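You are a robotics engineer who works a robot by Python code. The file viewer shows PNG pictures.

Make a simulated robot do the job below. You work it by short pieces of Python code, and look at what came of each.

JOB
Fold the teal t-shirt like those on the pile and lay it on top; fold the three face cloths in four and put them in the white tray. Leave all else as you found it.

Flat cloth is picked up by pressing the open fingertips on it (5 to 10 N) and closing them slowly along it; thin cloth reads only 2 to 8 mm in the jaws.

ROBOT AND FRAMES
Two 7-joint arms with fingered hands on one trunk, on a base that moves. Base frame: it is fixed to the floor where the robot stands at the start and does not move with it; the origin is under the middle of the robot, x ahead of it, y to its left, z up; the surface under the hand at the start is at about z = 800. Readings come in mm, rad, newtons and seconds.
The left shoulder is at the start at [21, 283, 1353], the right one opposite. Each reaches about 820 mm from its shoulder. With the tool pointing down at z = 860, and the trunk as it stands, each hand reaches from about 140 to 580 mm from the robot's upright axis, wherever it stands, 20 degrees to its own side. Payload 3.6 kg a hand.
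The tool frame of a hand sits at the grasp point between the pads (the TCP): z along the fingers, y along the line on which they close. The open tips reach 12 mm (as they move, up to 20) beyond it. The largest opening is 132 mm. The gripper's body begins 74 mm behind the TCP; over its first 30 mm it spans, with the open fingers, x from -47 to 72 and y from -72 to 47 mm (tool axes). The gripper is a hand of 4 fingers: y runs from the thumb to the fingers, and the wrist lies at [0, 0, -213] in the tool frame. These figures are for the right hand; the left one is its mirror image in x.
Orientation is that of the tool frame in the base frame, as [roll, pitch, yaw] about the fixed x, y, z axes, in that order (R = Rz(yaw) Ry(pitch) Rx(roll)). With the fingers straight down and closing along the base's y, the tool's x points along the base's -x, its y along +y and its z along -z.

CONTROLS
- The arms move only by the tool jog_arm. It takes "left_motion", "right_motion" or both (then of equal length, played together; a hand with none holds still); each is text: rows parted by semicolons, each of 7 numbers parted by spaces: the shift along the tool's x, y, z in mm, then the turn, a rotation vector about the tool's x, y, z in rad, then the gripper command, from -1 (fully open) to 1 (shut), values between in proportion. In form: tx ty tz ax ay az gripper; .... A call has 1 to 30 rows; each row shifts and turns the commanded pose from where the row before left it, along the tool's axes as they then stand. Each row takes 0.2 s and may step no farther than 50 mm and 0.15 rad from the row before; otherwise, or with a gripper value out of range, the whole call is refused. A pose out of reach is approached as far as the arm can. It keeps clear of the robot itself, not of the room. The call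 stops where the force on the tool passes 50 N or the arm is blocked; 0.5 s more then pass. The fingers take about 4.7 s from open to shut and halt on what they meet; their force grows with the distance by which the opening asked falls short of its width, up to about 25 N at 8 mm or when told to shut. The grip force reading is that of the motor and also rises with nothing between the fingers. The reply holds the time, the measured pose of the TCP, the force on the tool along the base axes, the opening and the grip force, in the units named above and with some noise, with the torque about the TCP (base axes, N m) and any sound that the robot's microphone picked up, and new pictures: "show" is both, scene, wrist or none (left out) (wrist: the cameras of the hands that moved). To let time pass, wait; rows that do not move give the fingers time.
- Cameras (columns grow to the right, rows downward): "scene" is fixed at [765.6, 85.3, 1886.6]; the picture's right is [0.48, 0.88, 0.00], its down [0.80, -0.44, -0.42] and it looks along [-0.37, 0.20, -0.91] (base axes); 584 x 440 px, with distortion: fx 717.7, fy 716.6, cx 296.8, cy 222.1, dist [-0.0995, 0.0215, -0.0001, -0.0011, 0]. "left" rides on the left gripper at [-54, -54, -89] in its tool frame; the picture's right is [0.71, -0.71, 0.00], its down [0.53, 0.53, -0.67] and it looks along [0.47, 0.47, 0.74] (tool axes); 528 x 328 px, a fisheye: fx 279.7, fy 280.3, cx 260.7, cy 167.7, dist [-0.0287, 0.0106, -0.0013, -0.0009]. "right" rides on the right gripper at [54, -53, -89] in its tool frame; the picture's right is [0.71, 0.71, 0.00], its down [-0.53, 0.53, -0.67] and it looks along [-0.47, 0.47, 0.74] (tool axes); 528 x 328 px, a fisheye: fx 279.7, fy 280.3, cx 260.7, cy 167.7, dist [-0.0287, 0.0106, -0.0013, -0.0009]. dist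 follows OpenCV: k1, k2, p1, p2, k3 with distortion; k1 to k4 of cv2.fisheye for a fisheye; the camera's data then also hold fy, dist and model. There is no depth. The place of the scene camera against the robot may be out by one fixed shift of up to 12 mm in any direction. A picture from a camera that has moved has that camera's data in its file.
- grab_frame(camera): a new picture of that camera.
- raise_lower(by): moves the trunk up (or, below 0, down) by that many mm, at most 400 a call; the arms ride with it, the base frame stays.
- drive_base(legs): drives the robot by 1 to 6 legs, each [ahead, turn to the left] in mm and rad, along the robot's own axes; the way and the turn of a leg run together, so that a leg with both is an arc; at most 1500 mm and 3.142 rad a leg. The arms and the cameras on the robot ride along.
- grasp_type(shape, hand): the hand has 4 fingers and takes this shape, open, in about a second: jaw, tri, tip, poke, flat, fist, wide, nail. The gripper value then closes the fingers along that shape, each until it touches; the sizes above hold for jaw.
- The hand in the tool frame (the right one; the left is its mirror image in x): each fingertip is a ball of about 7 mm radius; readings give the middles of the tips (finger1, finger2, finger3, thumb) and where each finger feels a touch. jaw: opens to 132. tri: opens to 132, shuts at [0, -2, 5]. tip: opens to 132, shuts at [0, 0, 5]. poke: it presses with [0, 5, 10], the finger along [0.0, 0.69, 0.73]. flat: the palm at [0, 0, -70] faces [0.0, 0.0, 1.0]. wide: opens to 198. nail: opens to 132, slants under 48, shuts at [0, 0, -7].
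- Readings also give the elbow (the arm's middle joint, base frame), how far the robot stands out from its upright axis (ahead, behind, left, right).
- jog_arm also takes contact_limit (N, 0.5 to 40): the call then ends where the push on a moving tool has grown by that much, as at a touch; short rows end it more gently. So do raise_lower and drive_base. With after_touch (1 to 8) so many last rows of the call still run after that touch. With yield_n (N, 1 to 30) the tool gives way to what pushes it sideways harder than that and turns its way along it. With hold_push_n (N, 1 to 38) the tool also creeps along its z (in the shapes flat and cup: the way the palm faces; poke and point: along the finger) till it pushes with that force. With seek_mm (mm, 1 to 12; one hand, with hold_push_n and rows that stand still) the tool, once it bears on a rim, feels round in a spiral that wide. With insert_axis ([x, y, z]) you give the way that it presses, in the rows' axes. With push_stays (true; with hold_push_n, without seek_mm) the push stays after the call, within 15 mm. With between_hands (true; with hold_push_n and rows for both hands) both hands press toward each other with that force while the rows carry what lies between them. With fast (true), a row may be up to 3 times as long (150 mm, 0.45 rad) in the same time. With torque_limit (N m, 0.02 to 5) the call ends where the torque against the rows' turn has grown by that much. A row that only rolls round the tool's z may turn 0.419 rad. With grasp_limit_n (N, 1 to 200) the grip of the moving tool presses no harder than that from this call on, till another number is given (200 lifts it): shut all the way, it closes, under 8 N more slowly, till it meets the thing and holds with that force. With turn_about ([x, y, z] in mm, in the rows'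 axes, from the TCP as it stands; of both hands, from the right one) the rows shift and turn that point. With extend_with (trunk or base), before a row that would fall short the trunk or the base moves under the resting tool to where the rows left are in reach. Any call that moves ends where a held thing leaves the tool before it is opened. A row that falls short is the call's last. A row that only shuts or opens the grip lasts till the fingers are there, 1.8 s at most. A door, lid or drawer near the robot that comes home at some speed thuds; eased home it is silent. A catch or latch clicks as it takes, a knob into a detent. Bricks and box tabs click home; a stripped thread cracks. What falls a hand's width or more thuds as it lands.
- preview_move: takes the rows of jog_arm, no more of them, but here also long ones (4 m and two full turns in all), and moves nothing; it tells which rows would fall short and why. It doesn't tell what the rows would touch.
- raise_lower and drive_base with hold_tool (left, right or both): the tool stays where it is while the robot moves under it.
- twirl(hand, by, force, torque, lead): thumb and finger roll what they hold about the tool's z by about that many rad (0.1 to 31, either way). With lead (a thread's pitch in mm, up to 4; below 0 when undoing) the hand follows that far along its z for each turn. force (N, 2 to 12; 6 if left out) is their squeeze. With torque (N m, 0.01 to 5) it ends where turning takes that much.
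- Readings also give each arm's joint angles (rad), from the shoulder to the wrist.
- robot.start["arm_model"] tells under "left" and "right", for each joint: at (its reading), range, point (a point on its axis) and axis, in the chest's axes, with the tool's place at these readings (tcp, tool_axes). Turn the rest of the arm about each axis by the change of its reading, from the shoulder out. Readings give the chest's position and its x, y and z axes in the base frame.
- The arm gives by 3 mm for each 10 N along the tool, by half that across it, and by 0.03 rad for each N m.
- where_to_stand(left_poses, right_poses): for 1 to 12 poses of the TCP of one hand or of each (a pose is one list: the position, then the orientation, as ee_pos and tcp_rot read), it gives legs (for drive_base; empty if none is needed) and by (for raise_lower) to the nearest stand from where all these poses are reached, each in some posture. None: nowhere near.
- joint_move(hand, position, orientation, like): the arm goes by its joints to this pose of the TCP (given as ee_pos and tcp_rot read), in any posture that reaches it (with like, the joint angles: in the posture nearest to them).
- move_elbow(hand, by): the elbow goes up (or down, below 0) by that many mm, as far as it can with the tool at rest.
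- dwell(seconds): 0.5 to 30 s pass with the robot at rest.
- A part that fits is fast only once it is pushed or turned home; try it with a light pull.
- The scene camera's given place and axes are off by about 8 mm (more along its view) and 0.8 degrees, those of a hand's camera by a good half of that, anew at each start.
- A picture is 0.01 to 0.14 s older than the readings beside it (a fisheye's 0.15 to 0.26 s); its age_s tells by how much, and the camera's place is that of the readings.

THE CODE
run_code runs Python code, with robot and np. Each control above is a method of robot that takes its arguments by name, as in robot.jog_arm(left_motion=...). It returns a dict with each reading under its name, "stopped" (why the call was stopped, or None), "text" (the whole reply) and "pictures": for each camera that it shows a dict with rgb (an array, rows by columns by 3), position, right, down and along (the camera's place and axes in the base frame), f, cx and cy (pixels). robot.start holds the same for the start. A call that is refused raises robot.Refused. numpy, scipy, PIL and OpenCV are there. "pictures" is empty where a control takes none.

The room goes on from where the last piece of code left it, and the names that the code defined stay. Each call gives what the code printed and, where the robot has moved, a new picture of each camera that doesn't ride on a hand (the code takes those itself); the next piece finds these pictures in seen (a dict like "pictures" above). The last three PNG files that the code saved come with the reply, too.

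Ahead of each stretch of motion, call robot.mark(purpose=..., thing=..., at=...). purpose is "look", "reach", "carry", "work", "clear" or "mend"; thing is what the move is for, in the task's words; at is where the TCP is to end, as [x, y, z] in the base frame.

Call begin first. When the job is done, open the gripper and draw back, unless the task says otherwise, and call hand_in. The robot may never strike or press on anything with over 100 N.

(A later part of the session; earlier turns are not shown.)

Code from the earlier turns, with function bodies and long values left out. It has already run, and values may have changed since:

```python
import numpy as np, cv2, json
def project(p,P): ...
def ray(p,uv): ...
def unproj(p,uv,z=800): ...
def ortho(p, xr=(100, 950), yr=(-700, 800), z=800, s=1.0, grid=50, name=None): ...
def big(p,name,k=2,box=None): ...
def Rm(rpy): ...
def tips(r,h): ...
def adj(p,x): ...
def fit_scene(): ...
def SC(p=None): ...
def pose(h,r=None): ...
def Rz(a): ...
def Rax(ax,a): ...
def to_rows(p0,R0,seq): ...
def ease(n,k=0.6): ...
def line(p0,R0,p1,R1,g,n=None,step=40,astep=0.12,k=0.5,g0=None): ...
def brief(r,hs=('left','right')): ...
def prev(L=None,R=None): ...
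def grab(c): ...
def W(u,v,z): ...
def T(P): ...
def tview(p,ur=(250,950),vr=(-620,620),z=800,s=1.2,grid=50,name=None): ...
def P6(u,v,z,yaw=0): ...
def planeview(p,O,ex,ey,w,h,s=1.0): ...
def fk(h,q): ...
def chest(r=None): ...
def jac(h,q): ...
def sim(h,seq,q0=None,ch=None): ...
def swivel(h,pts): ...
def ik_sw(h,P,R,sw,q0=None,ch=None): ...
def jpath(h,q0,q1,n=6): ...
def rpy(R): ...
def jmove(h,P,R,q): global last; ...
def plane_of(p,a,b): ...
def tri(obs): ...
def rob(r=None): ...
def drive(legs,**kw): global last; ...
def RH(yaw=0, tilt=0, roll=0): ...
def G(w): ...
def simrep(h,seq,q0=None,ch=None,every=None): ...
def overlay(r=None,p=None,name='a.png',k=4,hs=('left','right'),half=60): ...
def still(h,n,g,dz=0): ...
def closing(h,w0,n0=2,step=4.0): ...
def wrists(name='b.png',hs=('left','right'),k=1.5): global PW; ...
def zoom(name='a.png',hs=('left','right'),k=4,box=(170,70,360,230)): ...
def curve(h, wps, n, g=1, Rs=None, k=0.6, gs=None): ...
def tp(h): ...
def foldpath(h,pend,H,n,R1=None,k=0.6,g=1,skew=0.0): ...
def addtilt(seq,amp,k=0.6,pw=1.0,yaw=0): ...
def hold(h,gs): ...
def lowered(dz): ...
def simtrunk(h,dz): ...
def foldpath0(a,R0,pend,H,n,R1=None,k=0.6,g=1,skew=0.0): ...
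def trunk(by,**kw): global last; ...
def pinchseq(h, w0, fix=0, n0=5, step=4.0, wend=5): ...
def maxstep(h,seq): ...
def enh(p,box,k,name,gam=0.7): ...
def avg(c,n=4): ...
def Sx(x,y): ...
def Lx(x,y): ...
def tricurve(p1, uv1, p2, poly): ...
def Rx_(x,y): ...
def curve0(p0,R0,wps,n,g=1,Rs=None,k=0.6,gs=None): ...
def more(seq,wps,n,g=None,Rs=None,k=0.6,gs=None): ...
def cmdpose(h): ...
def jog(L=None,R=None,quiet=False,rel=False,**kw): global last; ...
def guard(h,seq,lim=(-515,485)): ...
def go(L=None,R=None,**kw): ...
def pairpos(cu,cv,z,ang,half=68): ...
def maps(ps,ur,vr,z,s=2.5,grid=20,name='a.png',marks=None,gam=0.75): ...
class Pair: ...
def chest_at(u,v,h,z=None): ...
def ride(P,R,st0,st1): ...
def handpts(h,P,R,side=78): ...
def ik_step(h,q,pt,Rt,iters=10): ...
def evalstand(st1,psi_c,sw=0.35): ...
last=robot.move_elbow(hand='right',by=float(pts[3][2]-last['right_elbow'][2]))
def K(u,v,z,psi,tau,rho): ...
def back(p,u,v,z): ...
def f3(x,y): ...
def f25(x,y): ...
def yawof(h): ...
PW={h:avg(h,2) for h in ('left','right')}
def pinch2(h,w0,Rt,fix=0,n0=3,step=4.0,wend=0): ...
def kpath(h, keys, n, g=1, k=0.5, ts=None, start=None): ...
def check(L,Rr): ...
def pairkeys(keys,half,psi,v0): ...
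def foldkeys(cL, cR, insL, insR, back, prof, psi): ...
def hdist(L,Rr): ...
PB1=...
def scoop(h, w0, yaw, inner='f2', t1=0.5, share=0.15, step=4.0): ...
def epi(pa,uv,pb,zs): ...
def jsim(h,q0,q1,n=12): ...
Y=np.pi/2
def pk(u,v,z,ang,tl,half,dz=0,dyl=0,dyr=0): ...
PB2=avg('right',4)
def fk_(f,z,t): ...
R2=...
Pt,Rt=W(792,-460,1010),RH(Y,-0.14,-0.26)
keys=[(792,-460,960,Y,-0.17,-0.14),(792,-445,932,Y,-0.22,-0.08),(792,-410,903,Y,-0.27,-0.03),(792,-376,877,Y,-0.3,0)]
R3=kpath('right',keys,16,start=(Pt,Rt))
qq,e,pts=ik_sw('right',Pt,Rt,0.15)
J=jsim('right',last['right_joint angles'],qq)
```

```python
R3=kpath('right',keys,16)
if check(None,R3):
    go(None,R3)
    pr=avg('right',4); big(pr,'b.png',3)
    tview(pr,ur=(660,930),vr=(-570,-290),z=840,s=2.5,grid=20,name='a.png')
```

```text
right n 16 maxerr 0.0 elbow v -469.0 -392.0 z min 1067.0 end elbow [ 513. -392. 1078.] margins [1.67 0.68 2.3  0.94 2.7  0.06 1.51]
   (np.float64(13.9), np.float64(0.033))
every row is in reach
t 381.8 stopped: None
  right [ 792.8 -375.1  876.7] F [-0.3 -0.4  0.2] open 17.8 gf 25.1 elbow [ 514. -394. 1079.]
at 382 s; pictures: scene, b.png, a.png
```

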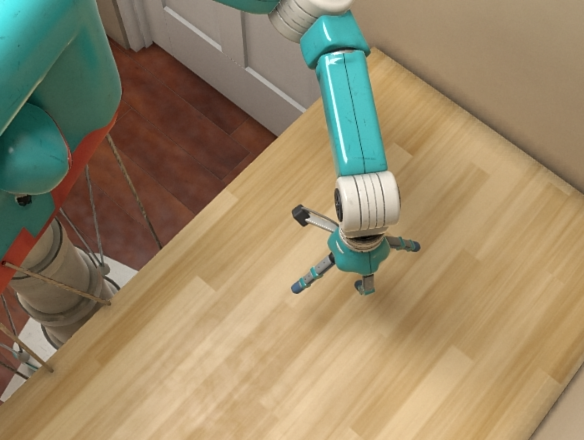

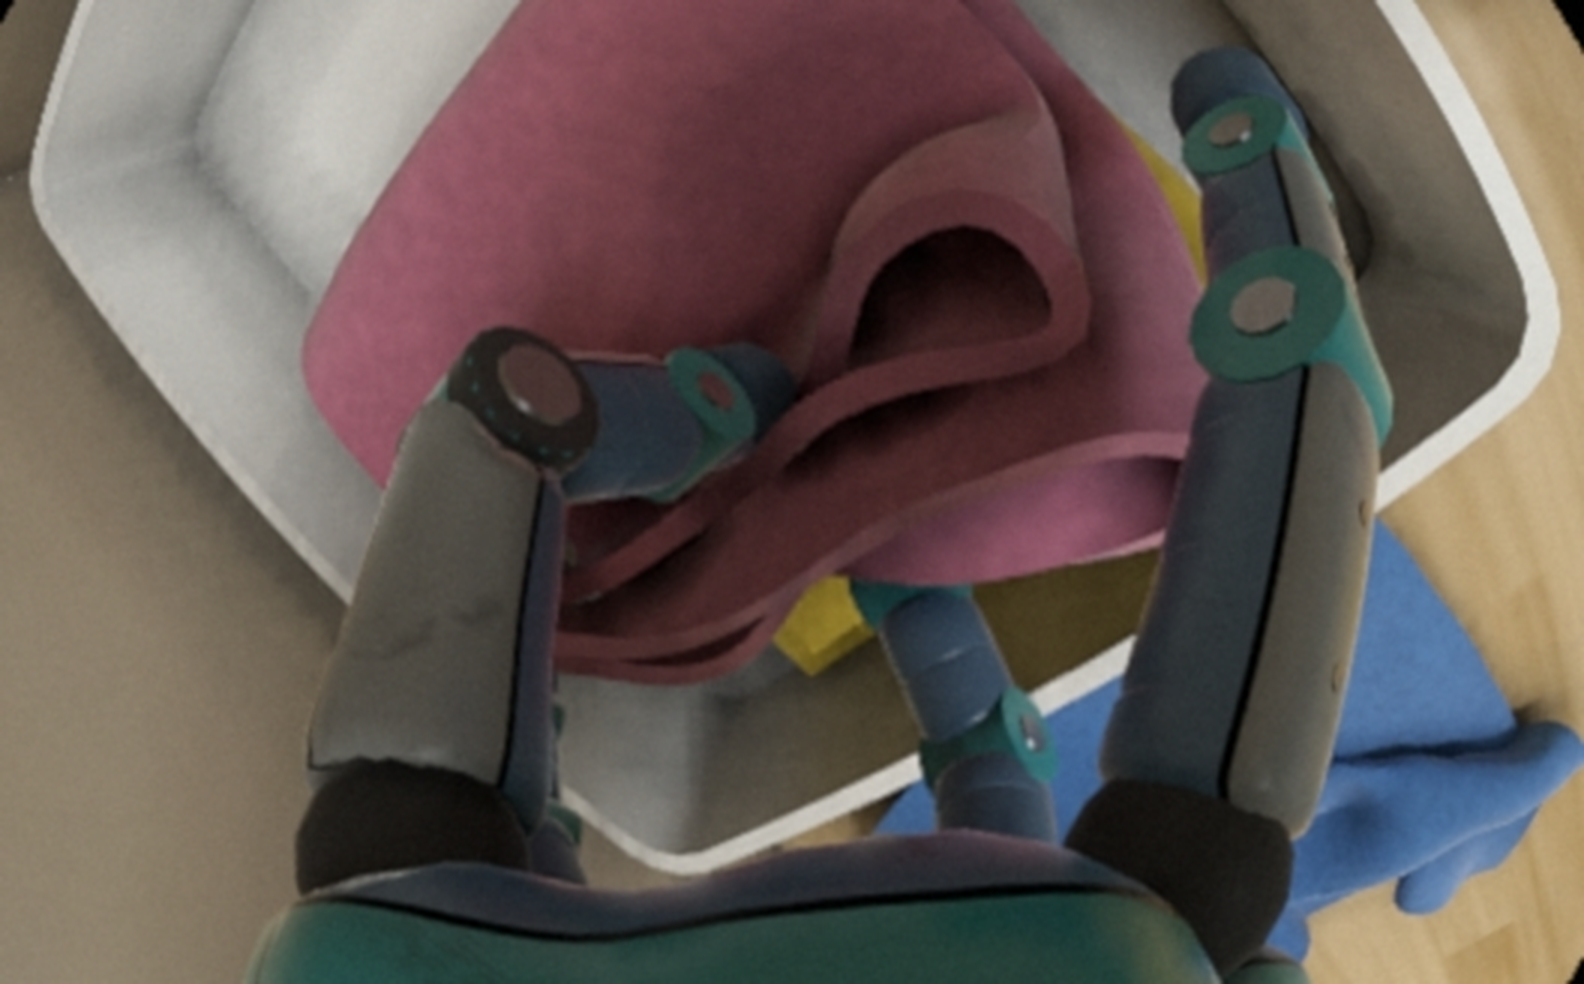

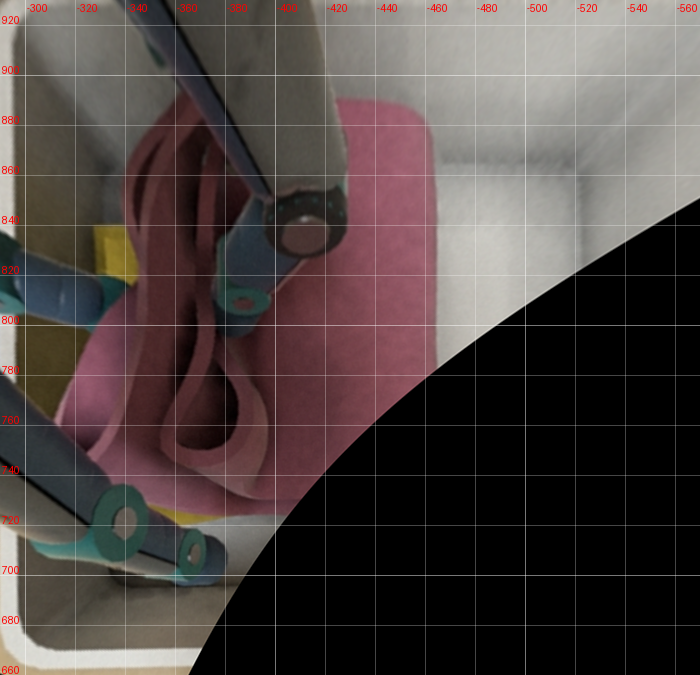

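```python
s=kpath('right',[(791,-365,868,Y,-0.22,0),(790,-359,861,Y,-0.15,0)],5)
a=T(s[-1][0]); R0=s[-1][1]
s+=[(W(*(a+[0,dv,dz])),R0,G(w)) for dv,dz,w in ((0,0,0),(0,0,20),(0,1,26),(1,2,32),(2,4,37))]
s+=kpath('right',[(790,-347,874,Y,-0.12,0),(789,-336,890,Y,-0.06,0),(780,-335,925,Y,0.0,-0.05)],9,g=G(36),start=s[-1][:2])
if check(None,s):
    go(None,s[:6]); robot.mark(purpose='clear',thing='pink face cloth',at=[float(x) for x in s[-1][0]]); go(None,s[6:])
    pr=avg('right',4); big(pr,'b.png',3)
    tview(pr,ur=(660,930),vr=(-570,-290),z=845,s=2.5,grid=20,name='a.png')
```

```text
right n 19 maxerr 0.0 elbow v -397.0 -389.0 z min 1062.0 end elbow [ 497. -397. 1062.] margins [1.76 0.66 2.39 0.96 2.7  0.12 1.67]
   (np.float64(9.7), np.float64(0.039))
every row is in reach
t 383.3 stopped: None
  right [ 789.4 -358.7  860.4] F [-0.3 -0.8  1. ] open 17.6 gf 25.0 elbow [ 507. -395. 1072.]
t 386.3 stopped: None
  right [ 779.7 -335.9  925.3] F [-0.2 -0.3  0.2] open 36.1 gf 0.1 elbow [ 495. -396. 1061.]
at 386 s; pictures: scene, b.png, a.png
```

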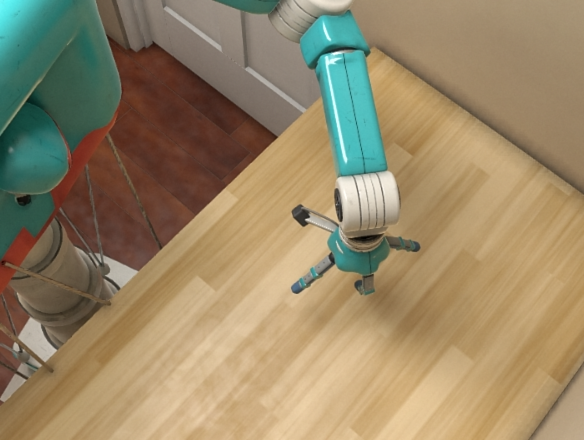

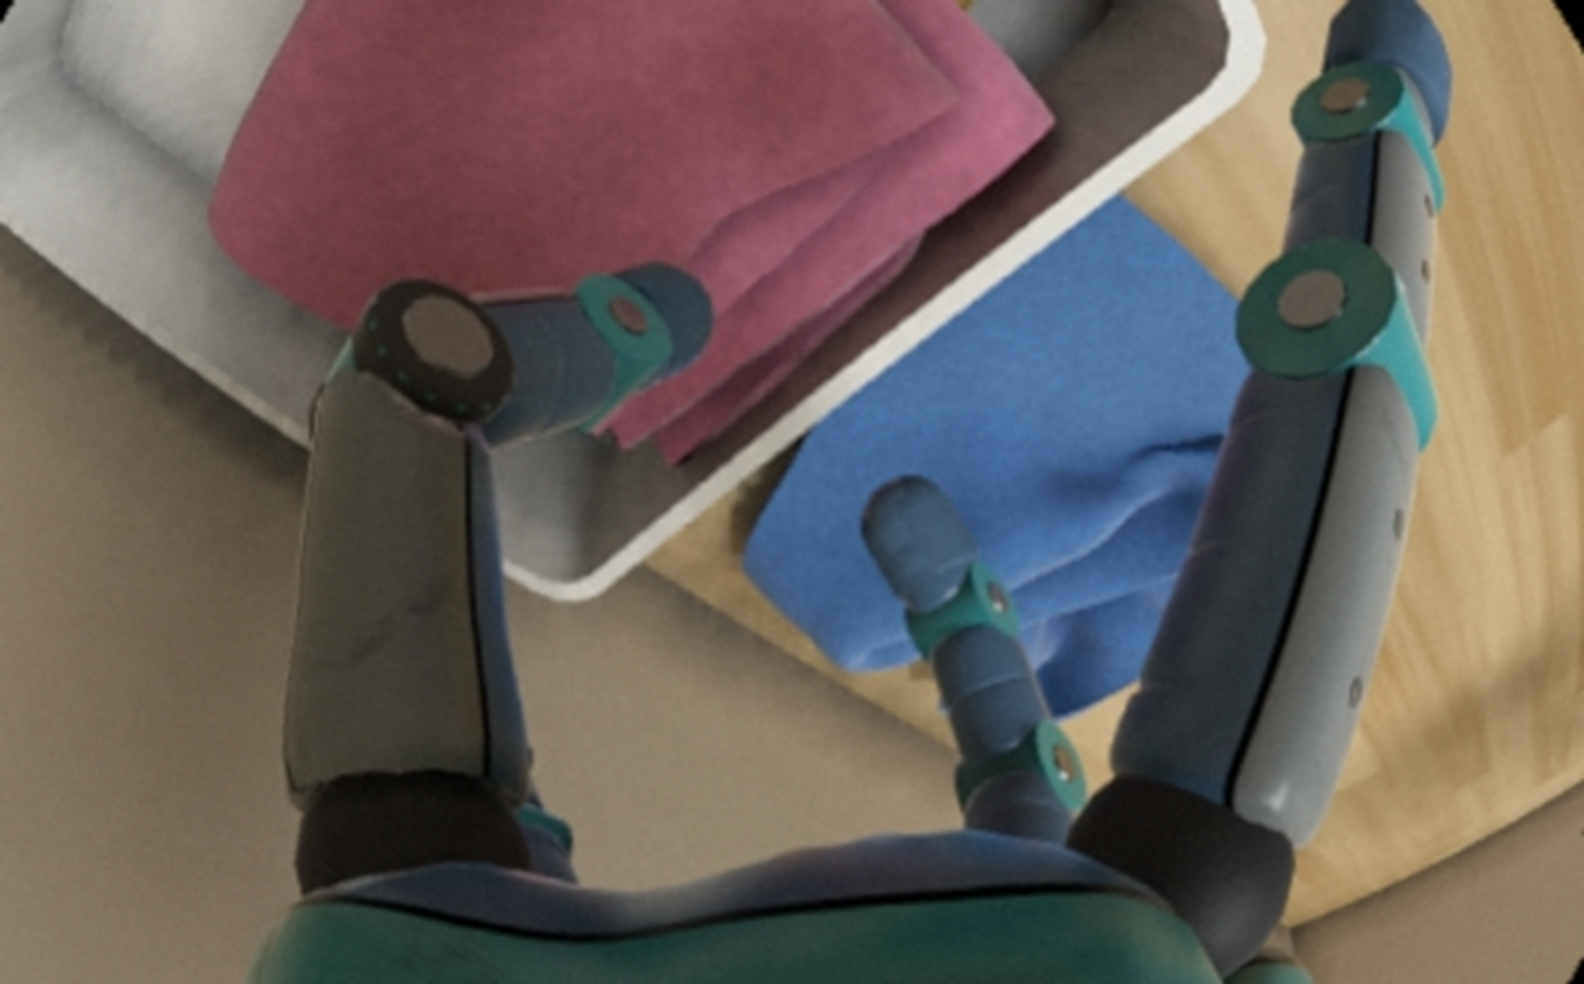

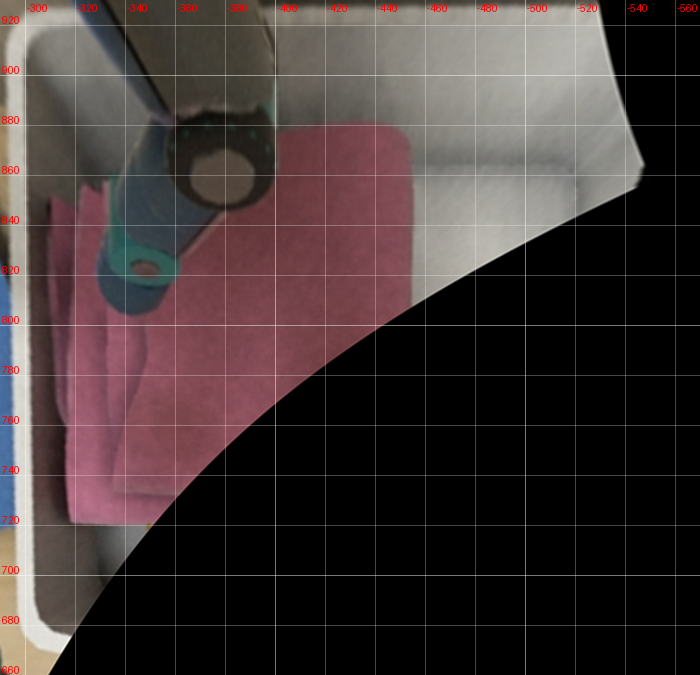

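```python
PP1=pr; pl=avg('left',6)
enh(pl,(0,90,90,240),7,'a.png'); enh(PB2,(170,100,430,280),6,'b.png')
maps([PB1,PB2],(660,940),(-320,-40),806,s=2.8,grid=20,name='c.png')
```

```text
at 386 s; pictures: a.png, b.png, c.png
```

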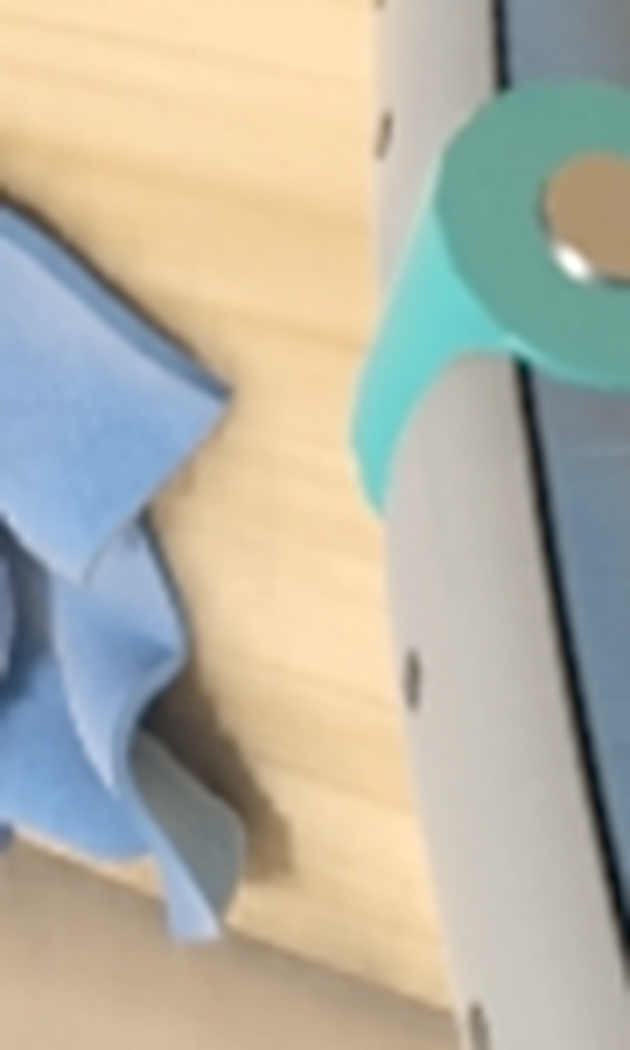

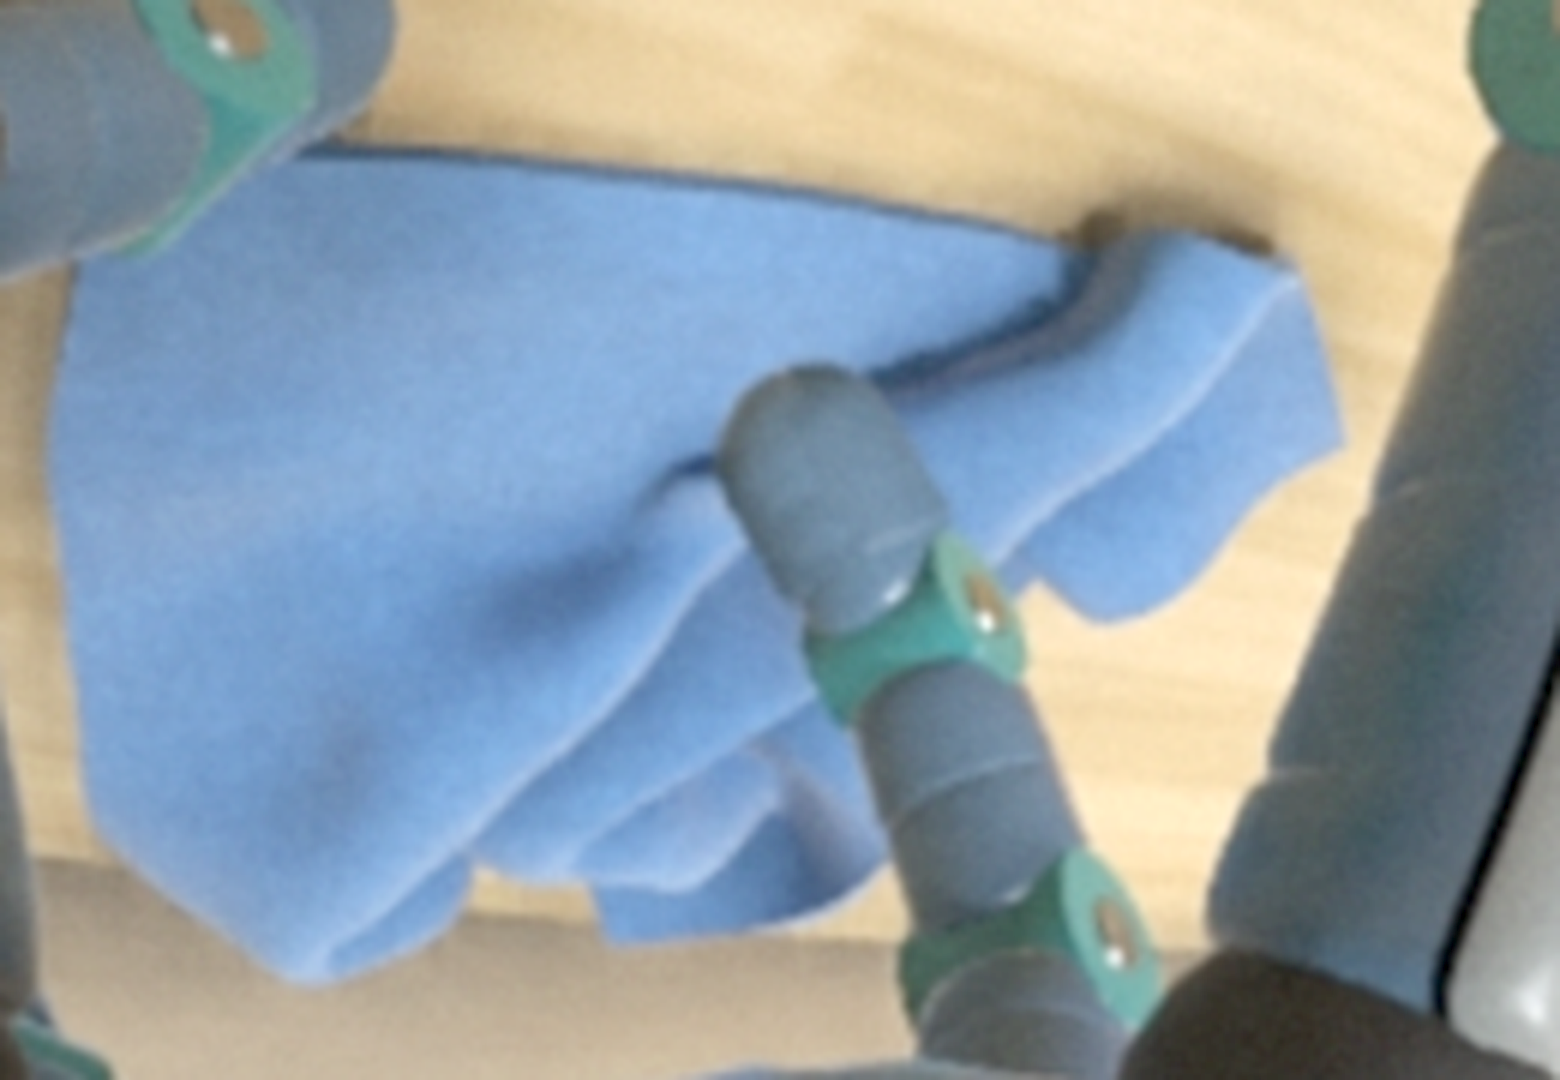

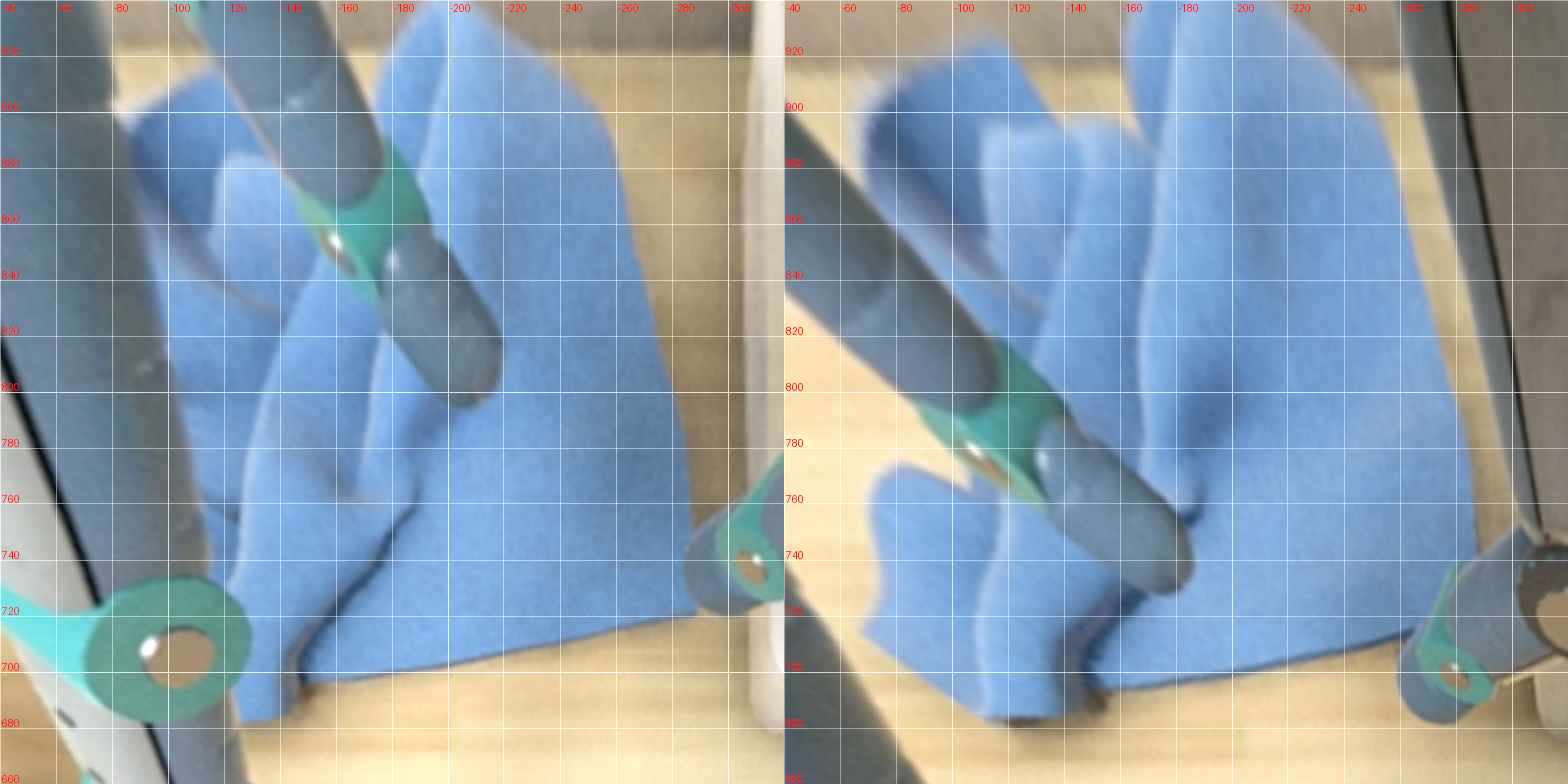

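```python
X,res=tri([(PB2,(170+1345/6,100+442/6)),(pl,(232/7,90+395/7))]); print(T(X).round(),res)
yb=0.18+np.pi/2
Rr=kpath('right',[(750,-265,915,1.65,0,-0.03),(731,-215,865,yb,0),(729,-212,823,yb,0)],16,g=G(50))
R2=kpath('right',[(585,-130,816,yb,0)],14,start=(W(729,-212,816),RH(yb,0)))
print(check(None,Rr+R2))
if True:
    robot.mark(purpose='reach',thing='blue face cloth',at=[float(x) for x in Rr[-1][0]])
    go(None,Rr)
    jog(None,hold('right',[G(50)]*4),rel=True,hold_push_n=5)
    print(T(tips(last,'right')).round(1), last.get('right_touch'))
    wrists('b.png')
```

```text
[715. -67. 807.] [1.5, 1.5]
right n 30 maxerr 0.0 elbow v -392.0 -304.0 z min 1003.0 end elbow [ 355. -304. 1003.] margins [1.42 0.21 2.33 1.04 2.72 0.1  1.67]
   (np.float64(17.4), np.float64(0.022))
every row is in reach
True
t 390.0 stopped: None
  right [ 728.9 -211.3  822.6] F [-0.  -0.4  0.6] open 49.5 gf 0.1 elbow [ 467. -337. 1046.]
t 391.3 stopped: None
  right [ 728.8 -211.5  818.6] F [-1.4 -0.1  5.1] open 50.4 gf 0.0 elbow [ 467. -338. 1046.]
[[ 635.5 -228.3  826.4]
 [ 723.5 -179.7  814. ]
 [ 823.7 -193.9  830.5]
 [ 734.7 -243.2  814. ]] None
at 392 s; pictures: scene, b.png
```

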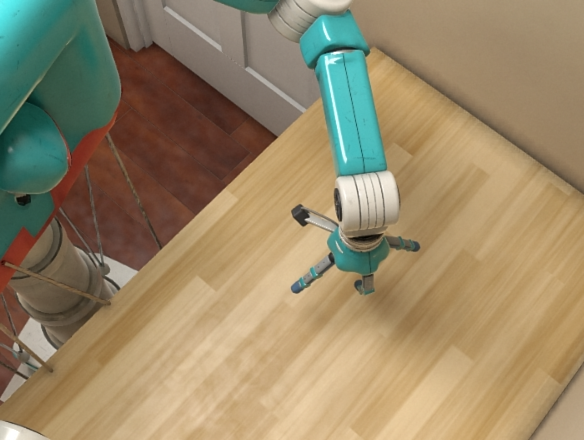

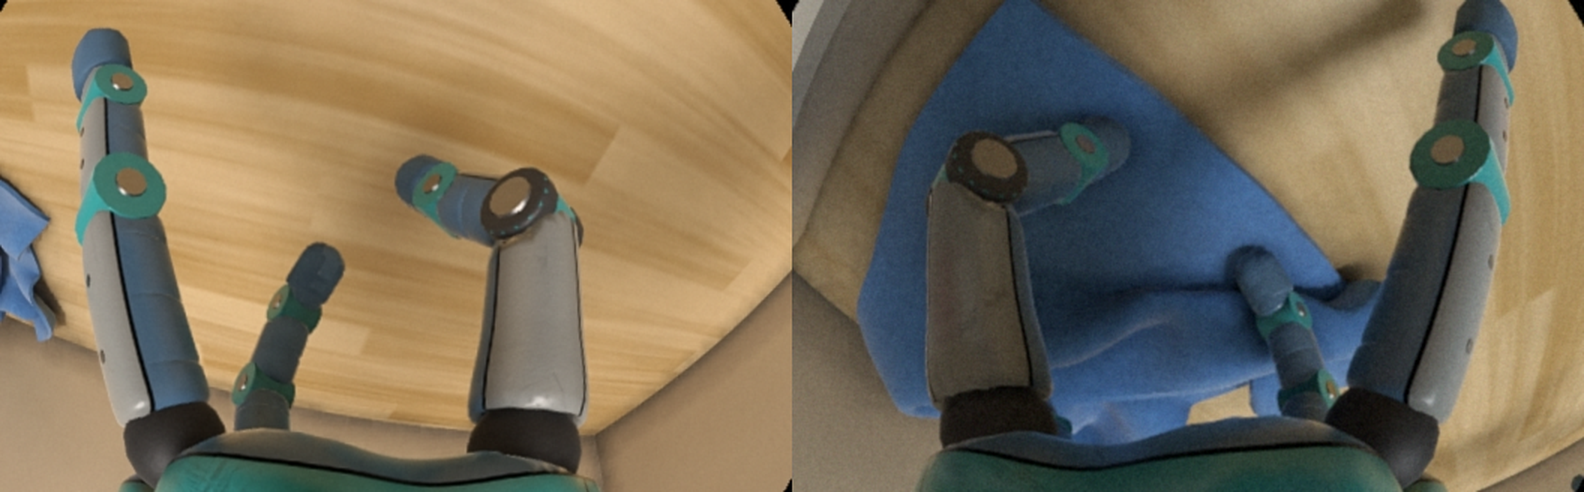

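```python
p0,R0=pose('right'); a=T(p0)
R2=kpath('right',[(590,-135,a[2],yb,0)],16,g=G(50),start=(p0,R0))
if check(None,R2):
    robot.mark(purpose='work',thing='blue face cloth',at=[float(x) for x in R2[-1][0]])
    jog(None,R2,rel=True,hold_push_n=5)
    print(T(tips(last,'right')).round(1), last.get('right_touch'))
    wrists('b.png'); p=avg('scene',6)
    maps([p,PW['right']],(500,800),(-260,80),806,s=2.3,grid=20,name='a.png',marks=T(tips(last,'right')))
```

```text
right n 16 maxerr 0.0 elbow v -336.0 -310.0 z min 1003.0 end elbow [ 361. -310. 1003.] margins [1.43 0.24 2.32 1.04 2.77 0.24 1.72]
   (np.float64(12.7), np.float64(0.001))
every row is in reach
t 395.4 stopped: None
  right [ 591.6 -136.1  817.1] F [ 1.4 -0.5  5. ] open 49.7 gf 0.2 elbow [ 364. -312. 1003.]
[[ 498.3 -152.9  825.8]
 [ 586.3 -104.4  812.4]
 [ 685.2 -118.6  824.6]
 [ 597.5 -167.9  812.5]] None
at 395 s; pictures: scene, b.png, a.png
```

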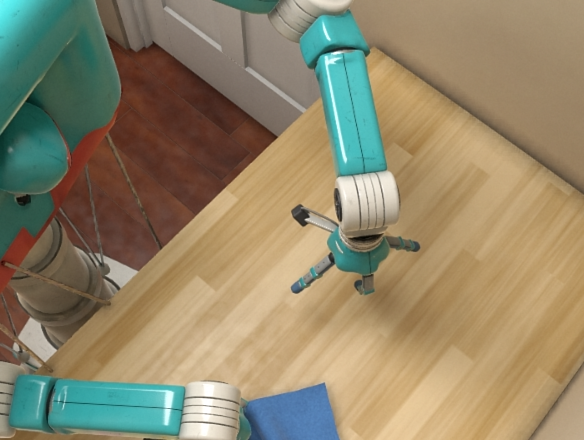

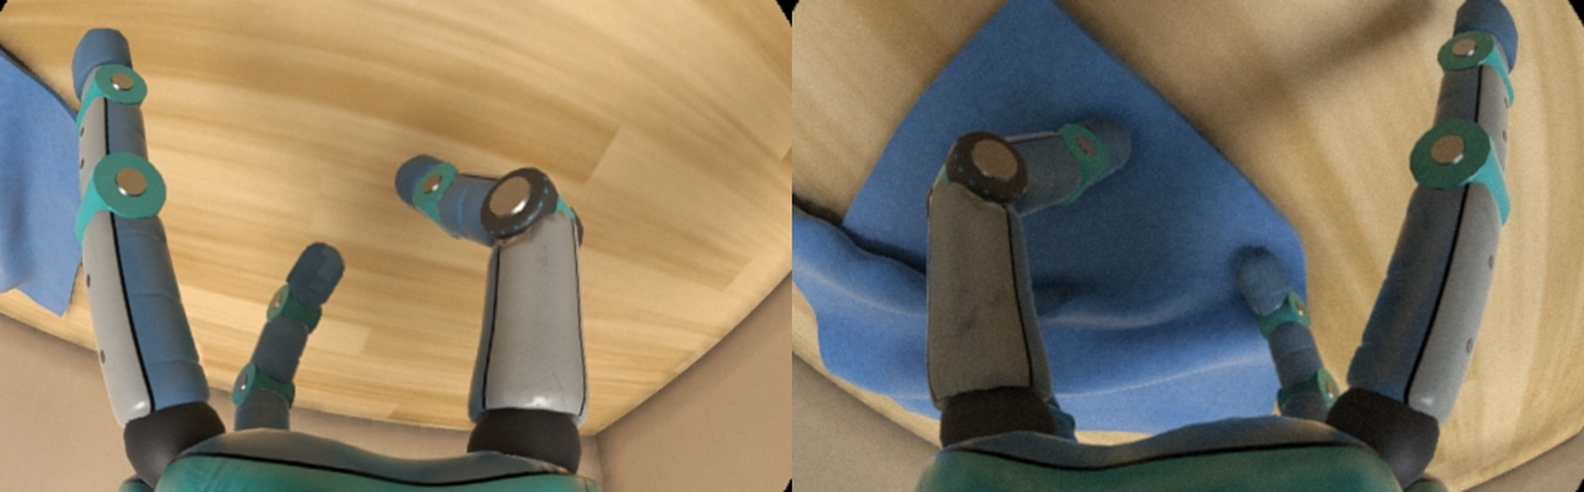

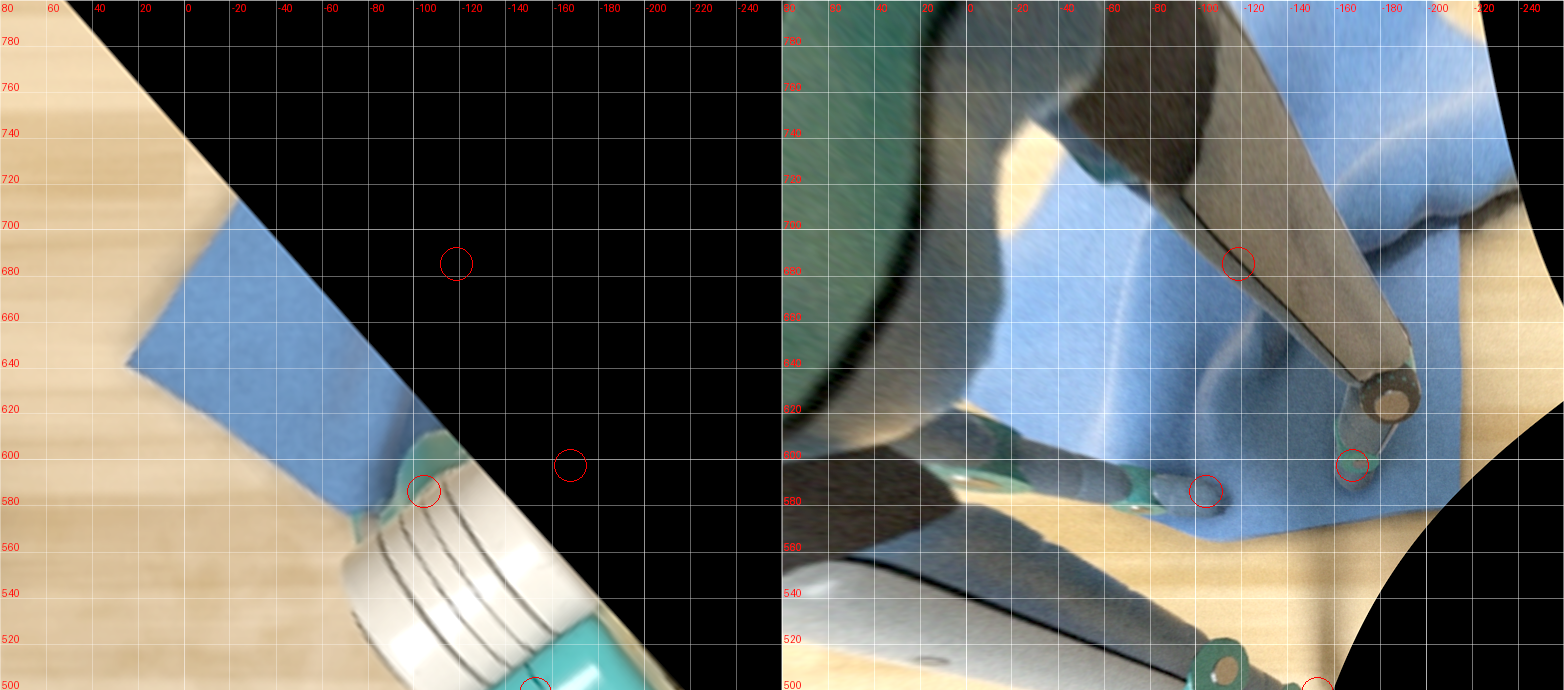

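```python
p0,R0=pose('right'); a=T(p0)
R2=kpath('right',[(a[0]-42,a[1]+28,a[2],yb,0)],6,g=G(50),start=(p0,R0))
if check(None,R2):
    jog(None,R2,rel=True,hold_push_n=5)
a=tp('right')
Rr=kpath('right',[(a[0],a[1]-2,850,yb,0.02),(a[0]-6,a[1]-25,872,1.2,0.05),(535,-165,862,0.16,0.03)],20,g=[G(50)]*4+list(np.linspace(G(50),G(25),12))+[G(25)]*4,ts=[0.2,0.45,1])
L=kpath('left',[(582,110,885,-0.55,0.04),(592,45,860,-0.59,0.02)],20,g=G(25))
print(hdist(L,Rr))
if check(L,Rr):
    robot.mark(purpose='reach',thing='blue face cloth',at=[float(x) for x in W(540,-165,815)])
    go(L,Rr)
    wrists('b.png'); p=avg('scene',6)
    maps([p,PW['left'],PW['right']],(470,700),(-230,110),805,s=1.55,grid=20,name='a.png',marks=np.vstack([T(tips(last,'left')),T(tips(last,'right'))]))
```

```text
right n 6 maxerr 0.0 elbow v -311.0 -303.0 z min 1000.0 end elbow [ 338. -303. 1000.] margins [1.37 0.2  2.21 1.   2.75 0.23 1.92]
   (np.float64(10.5), np.float64(0.001))
every row is in reach
t 396.9 stopped: None
  right [ 549.2 -108.1  816.3] F [ 1.7 -1.7  5.9] open 49.7 gf 0.2 elbow [ 350. -316.  998.]
[124. 118. 113. 108. 103. 101. 103. 108. 113. 116. 119. 105.  92.  80.
  68.  57.  48.  40.  33.  28.]
left n 20 maxerr 0.0 elbow v 232.0 327.0 z min 1133.0 end elbow [ 374.  232. 1133.] margins [1.98 0.67 1.37 1.02 1.78 0.58 2.78]
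   (np.float64(8.1), np.float64(0.008))
right n 20 maxerr 0.0 elbow v -320.0 -308.0 z min 990.0 end elbow [ 299. -320.  990.] margins [1.22 0.2  2.15 0.66 2.66 0.05 2.05]
   (np.float64(9.3), np.float64(0.139))
  dist [282. 262. 248. 244. 236. 227. 220.]
every row is in reach
t 401.5 stopped: None
  left [591.4  45.8 860.2] F [ 0.1  0.3 -0.2] open 24.6 gf 0.1 elbow [ 373.  235. 1132.]
  right [ 533.7 -165.5  863.2] F [-0.3 -0.3  0.2] open 24.2 gf 0.0 elbow [ 309. -335.  987.]
at 401 s; pictures: scene, b.png, a.png
```

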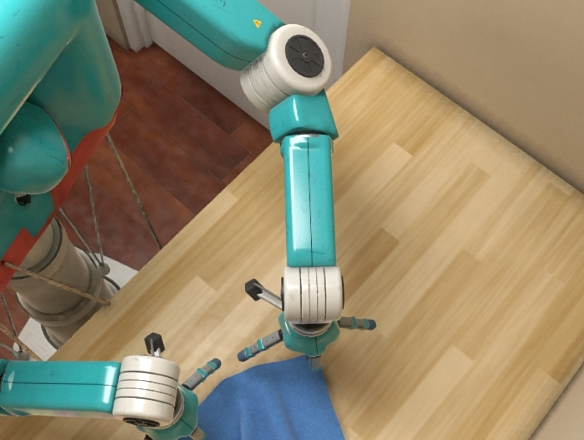

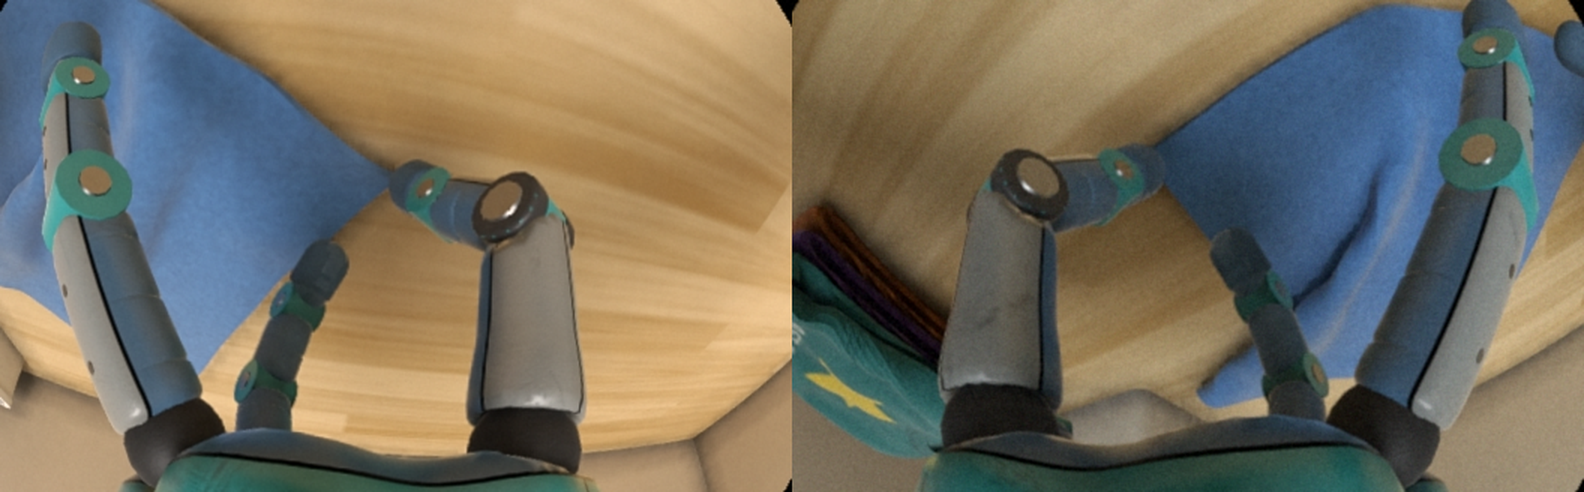

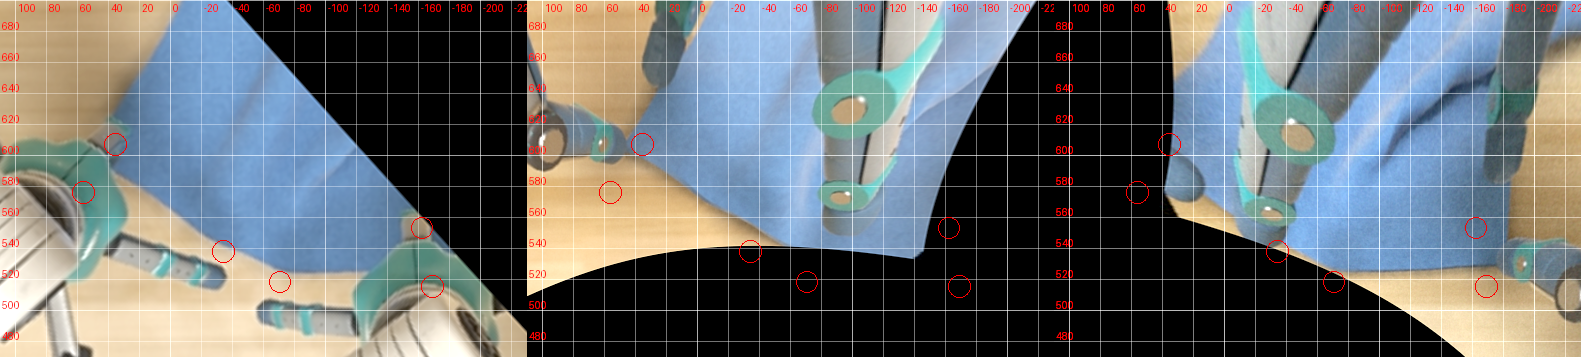

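```python
print(T(unproj(PW['left'],[(388/1.5,172/1.5),(280/1.5,88/1.5),(385/1.5,192/1.5),(345/1.5,224/1.5)],805)).round(1))
print(T(unproj(PW['right'],[((1170-792)/1.5,137/1.5),((1270-792)/1.5,66/1.5),((1168-792)/1.5,185/1.5),((1205-792)/1.5,232/1.5)],805)).round(1))
maps([PW['left']],(540,660),(-50,80),805,s=6,grid=10,name='a.png',marks=T(tips(last,'left')))
maps([PW['right']],(490,610),(-220,-90),805,s=6,grid=10,name='b.png',marks=T(tips(last,'right')))
```

```text
[[ 6.027e+02  4.500e+01  8.050e+02]
 [ 5.738e+02 -8.000e-01  8.050e+02]
 [ 6.125e+02  4.570e+01  8.050e+02]
 [ 6.329e+02  3.160e+01  8.050e+02]]
[[ 529.8 -167.1  805. ]
 [ 526.6 -120.   805. ]
 [ 547.4 -181.3  805. ]
 [ 578.  -183.2  805. ]]
at 401 s; pictures: a.png, b.png
```

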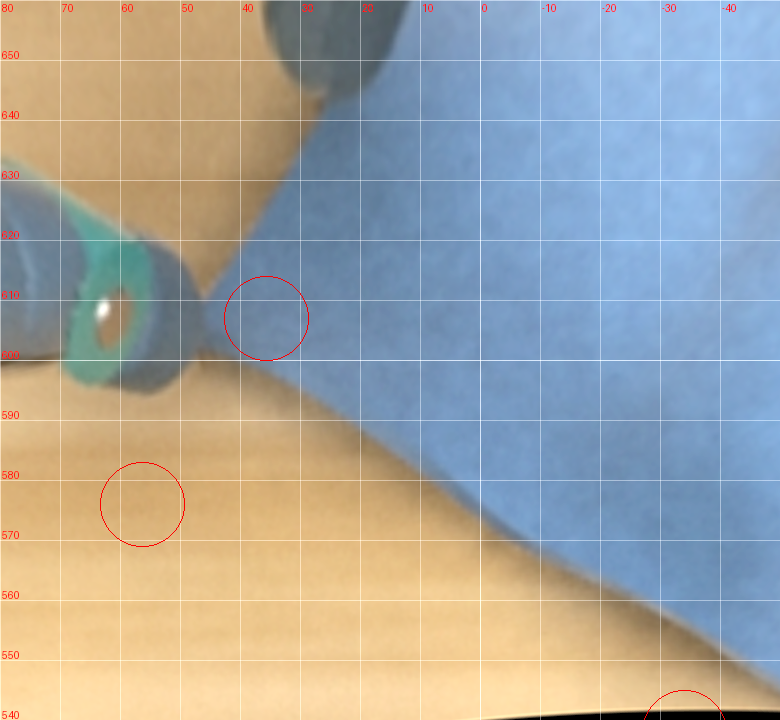

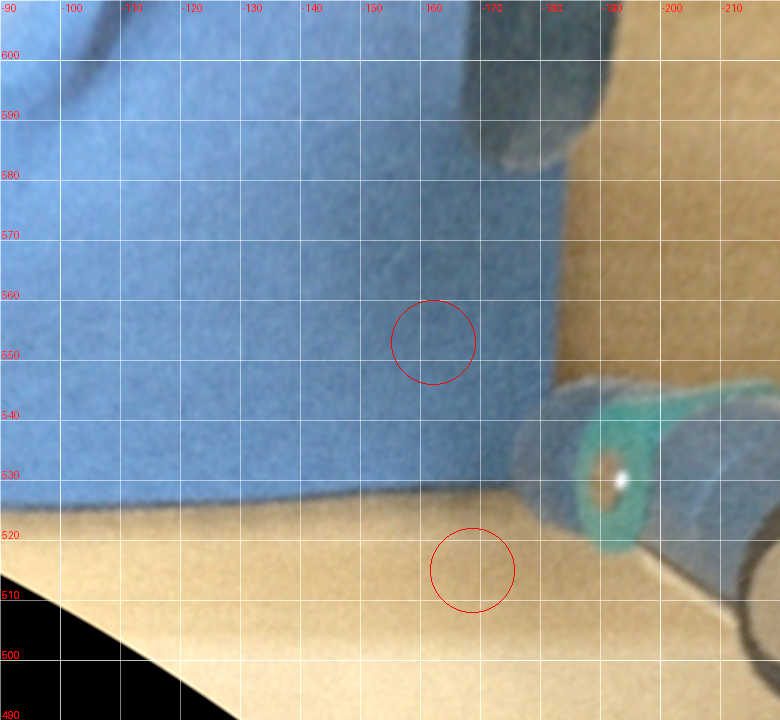

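```python
ylb,yrb=-0.47,0.15
L=kpath('left',[(598,30,840,ylb,0.02),(599,26,820,ylb,0.02)],7,g=G(25))
Rr=kpath('right',[(537,-161,840,yrb,0.02),(537.5,-160,820,yrb,0.02)],7,g=G(25))
print(hdist(L,Rr))
if check(L,Rr):
    go(L,Rr)
    jog(hold('left',[G(25)]*5),hold('right',[G(25)]*5),rel=True,hold_push_n=7)
    for h in ('left','right'): print(T(tips(last,h)).round(1), last.get(h+'_touch'))
    wrists('b.png')
```

```text
[27. 25. 27. 30. 31. 31. 31.]
left n 7 maxerr 0.0 elbow v 195.0 229.0 z min 1118.0 end elbow [ 375.  195. 1118.] margins [1.99 0.55 1.36 0.98 1.86 0.62 2.71]
   (np.float64(8.1), np.float64(0.036))
right n 7 maxerr 0.0 elbow v -336.0 -334.0 z min 987.0 end elbow [ 308. -336.  987.] margins [1.23 0.26 2.22 0.66 2.74 0.06 2.5 ]
   (np.float64(7.9), np.float64(0.005))
  dist [215. 200. 196.]
every row is in reach
t 403.2 stopped: None
  left [598.9  25.5 819.7] F [-0.4  0.1  0. ] open 24.6 gf 0.0 elbow [ 375.  196. 1118.]
  right [ 538.  -159.9  819.7] F [-0.  -0.3  0.3] open 24.2 gf 0.1 elbow [ 308. -335.  987.]
t 404.7 stopped: None
  left [600.5  25.4 816.1] F [0.7 0.5 7.3] open 24.2 gf 0.0 elbow [ 373.  193. 1116.]
  right [ 538.5 -159.3  814.4] F [ 1.3 -1.6  7.3] open 25.1 gf 0.0 elbow [ 307. -336.  987.]
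[[556.5 -60.1 825.2]
 [616.5  17.2 811.5]
 [643.8 111.  825.9]
 [583.9  33.9 810.6]] None
[[ 523.7  -64.4  823.8]
 [ 555.9 -156.9  809.8]
 [ 552.5 -254.5  823.3]
 [ 519.7 -162.5  808.2]] [None, None, None, [0.9, -21.0, 12.9]]
at 405 s; pictures: scene, b.png
```

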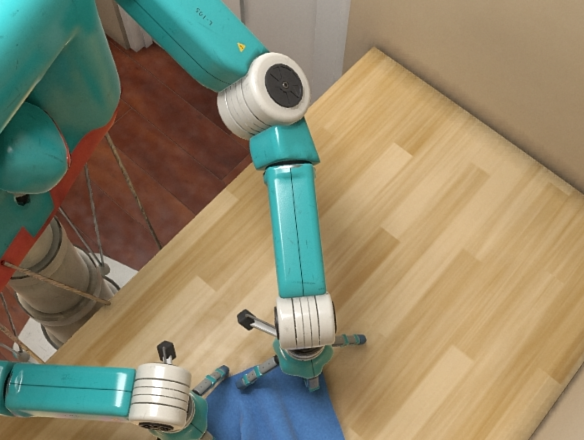

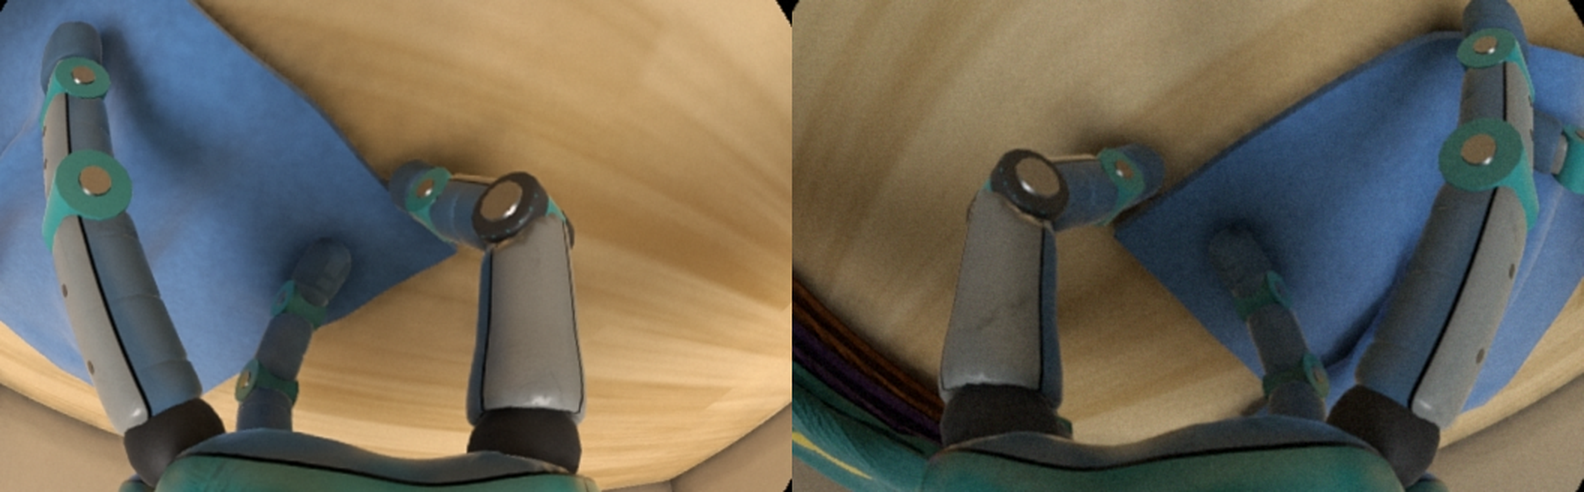

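```python
jog(pinch2('left',25,RH(ylb,0.045),fix=-0.3,n0=2,step=3.0),pinch2('right',25,RH(yrb,0.035),fix=-0.3,n0=2,step=3.0),rel=True,hold_push_n=7)
for h in ('left','right'): print(T(tips(last,h)).round(1), last.get(h+'_touch'))
wrists('b.png')
```

```text
t 408.0 stopped: None
  left [597.5  25.3 813.2] F [ 0.4 -1.1  7. ] open 15.4 gf 25.2 elbow [ 370.  198. 1113.]
  right [ 535.5 -159.6  810.7] F [1.7 0.2 5.9] open 14.1 gf 25.6 elbow [ 303. -338.  986.]
[[561.6 -45.2 812. ]
 [603.8  23.3 812.8]
 [632.   94.  808.5]
 [590.3  29.3 810.5]] None
[[ 524.5  -84.   806.4]
 [ 541.4 -158.5  810.1]
 [ 546.1 -238.   808.7]
 [ 529.3 -160.1  808.3]] None
at 408 s; pictures: scene, b.png
```

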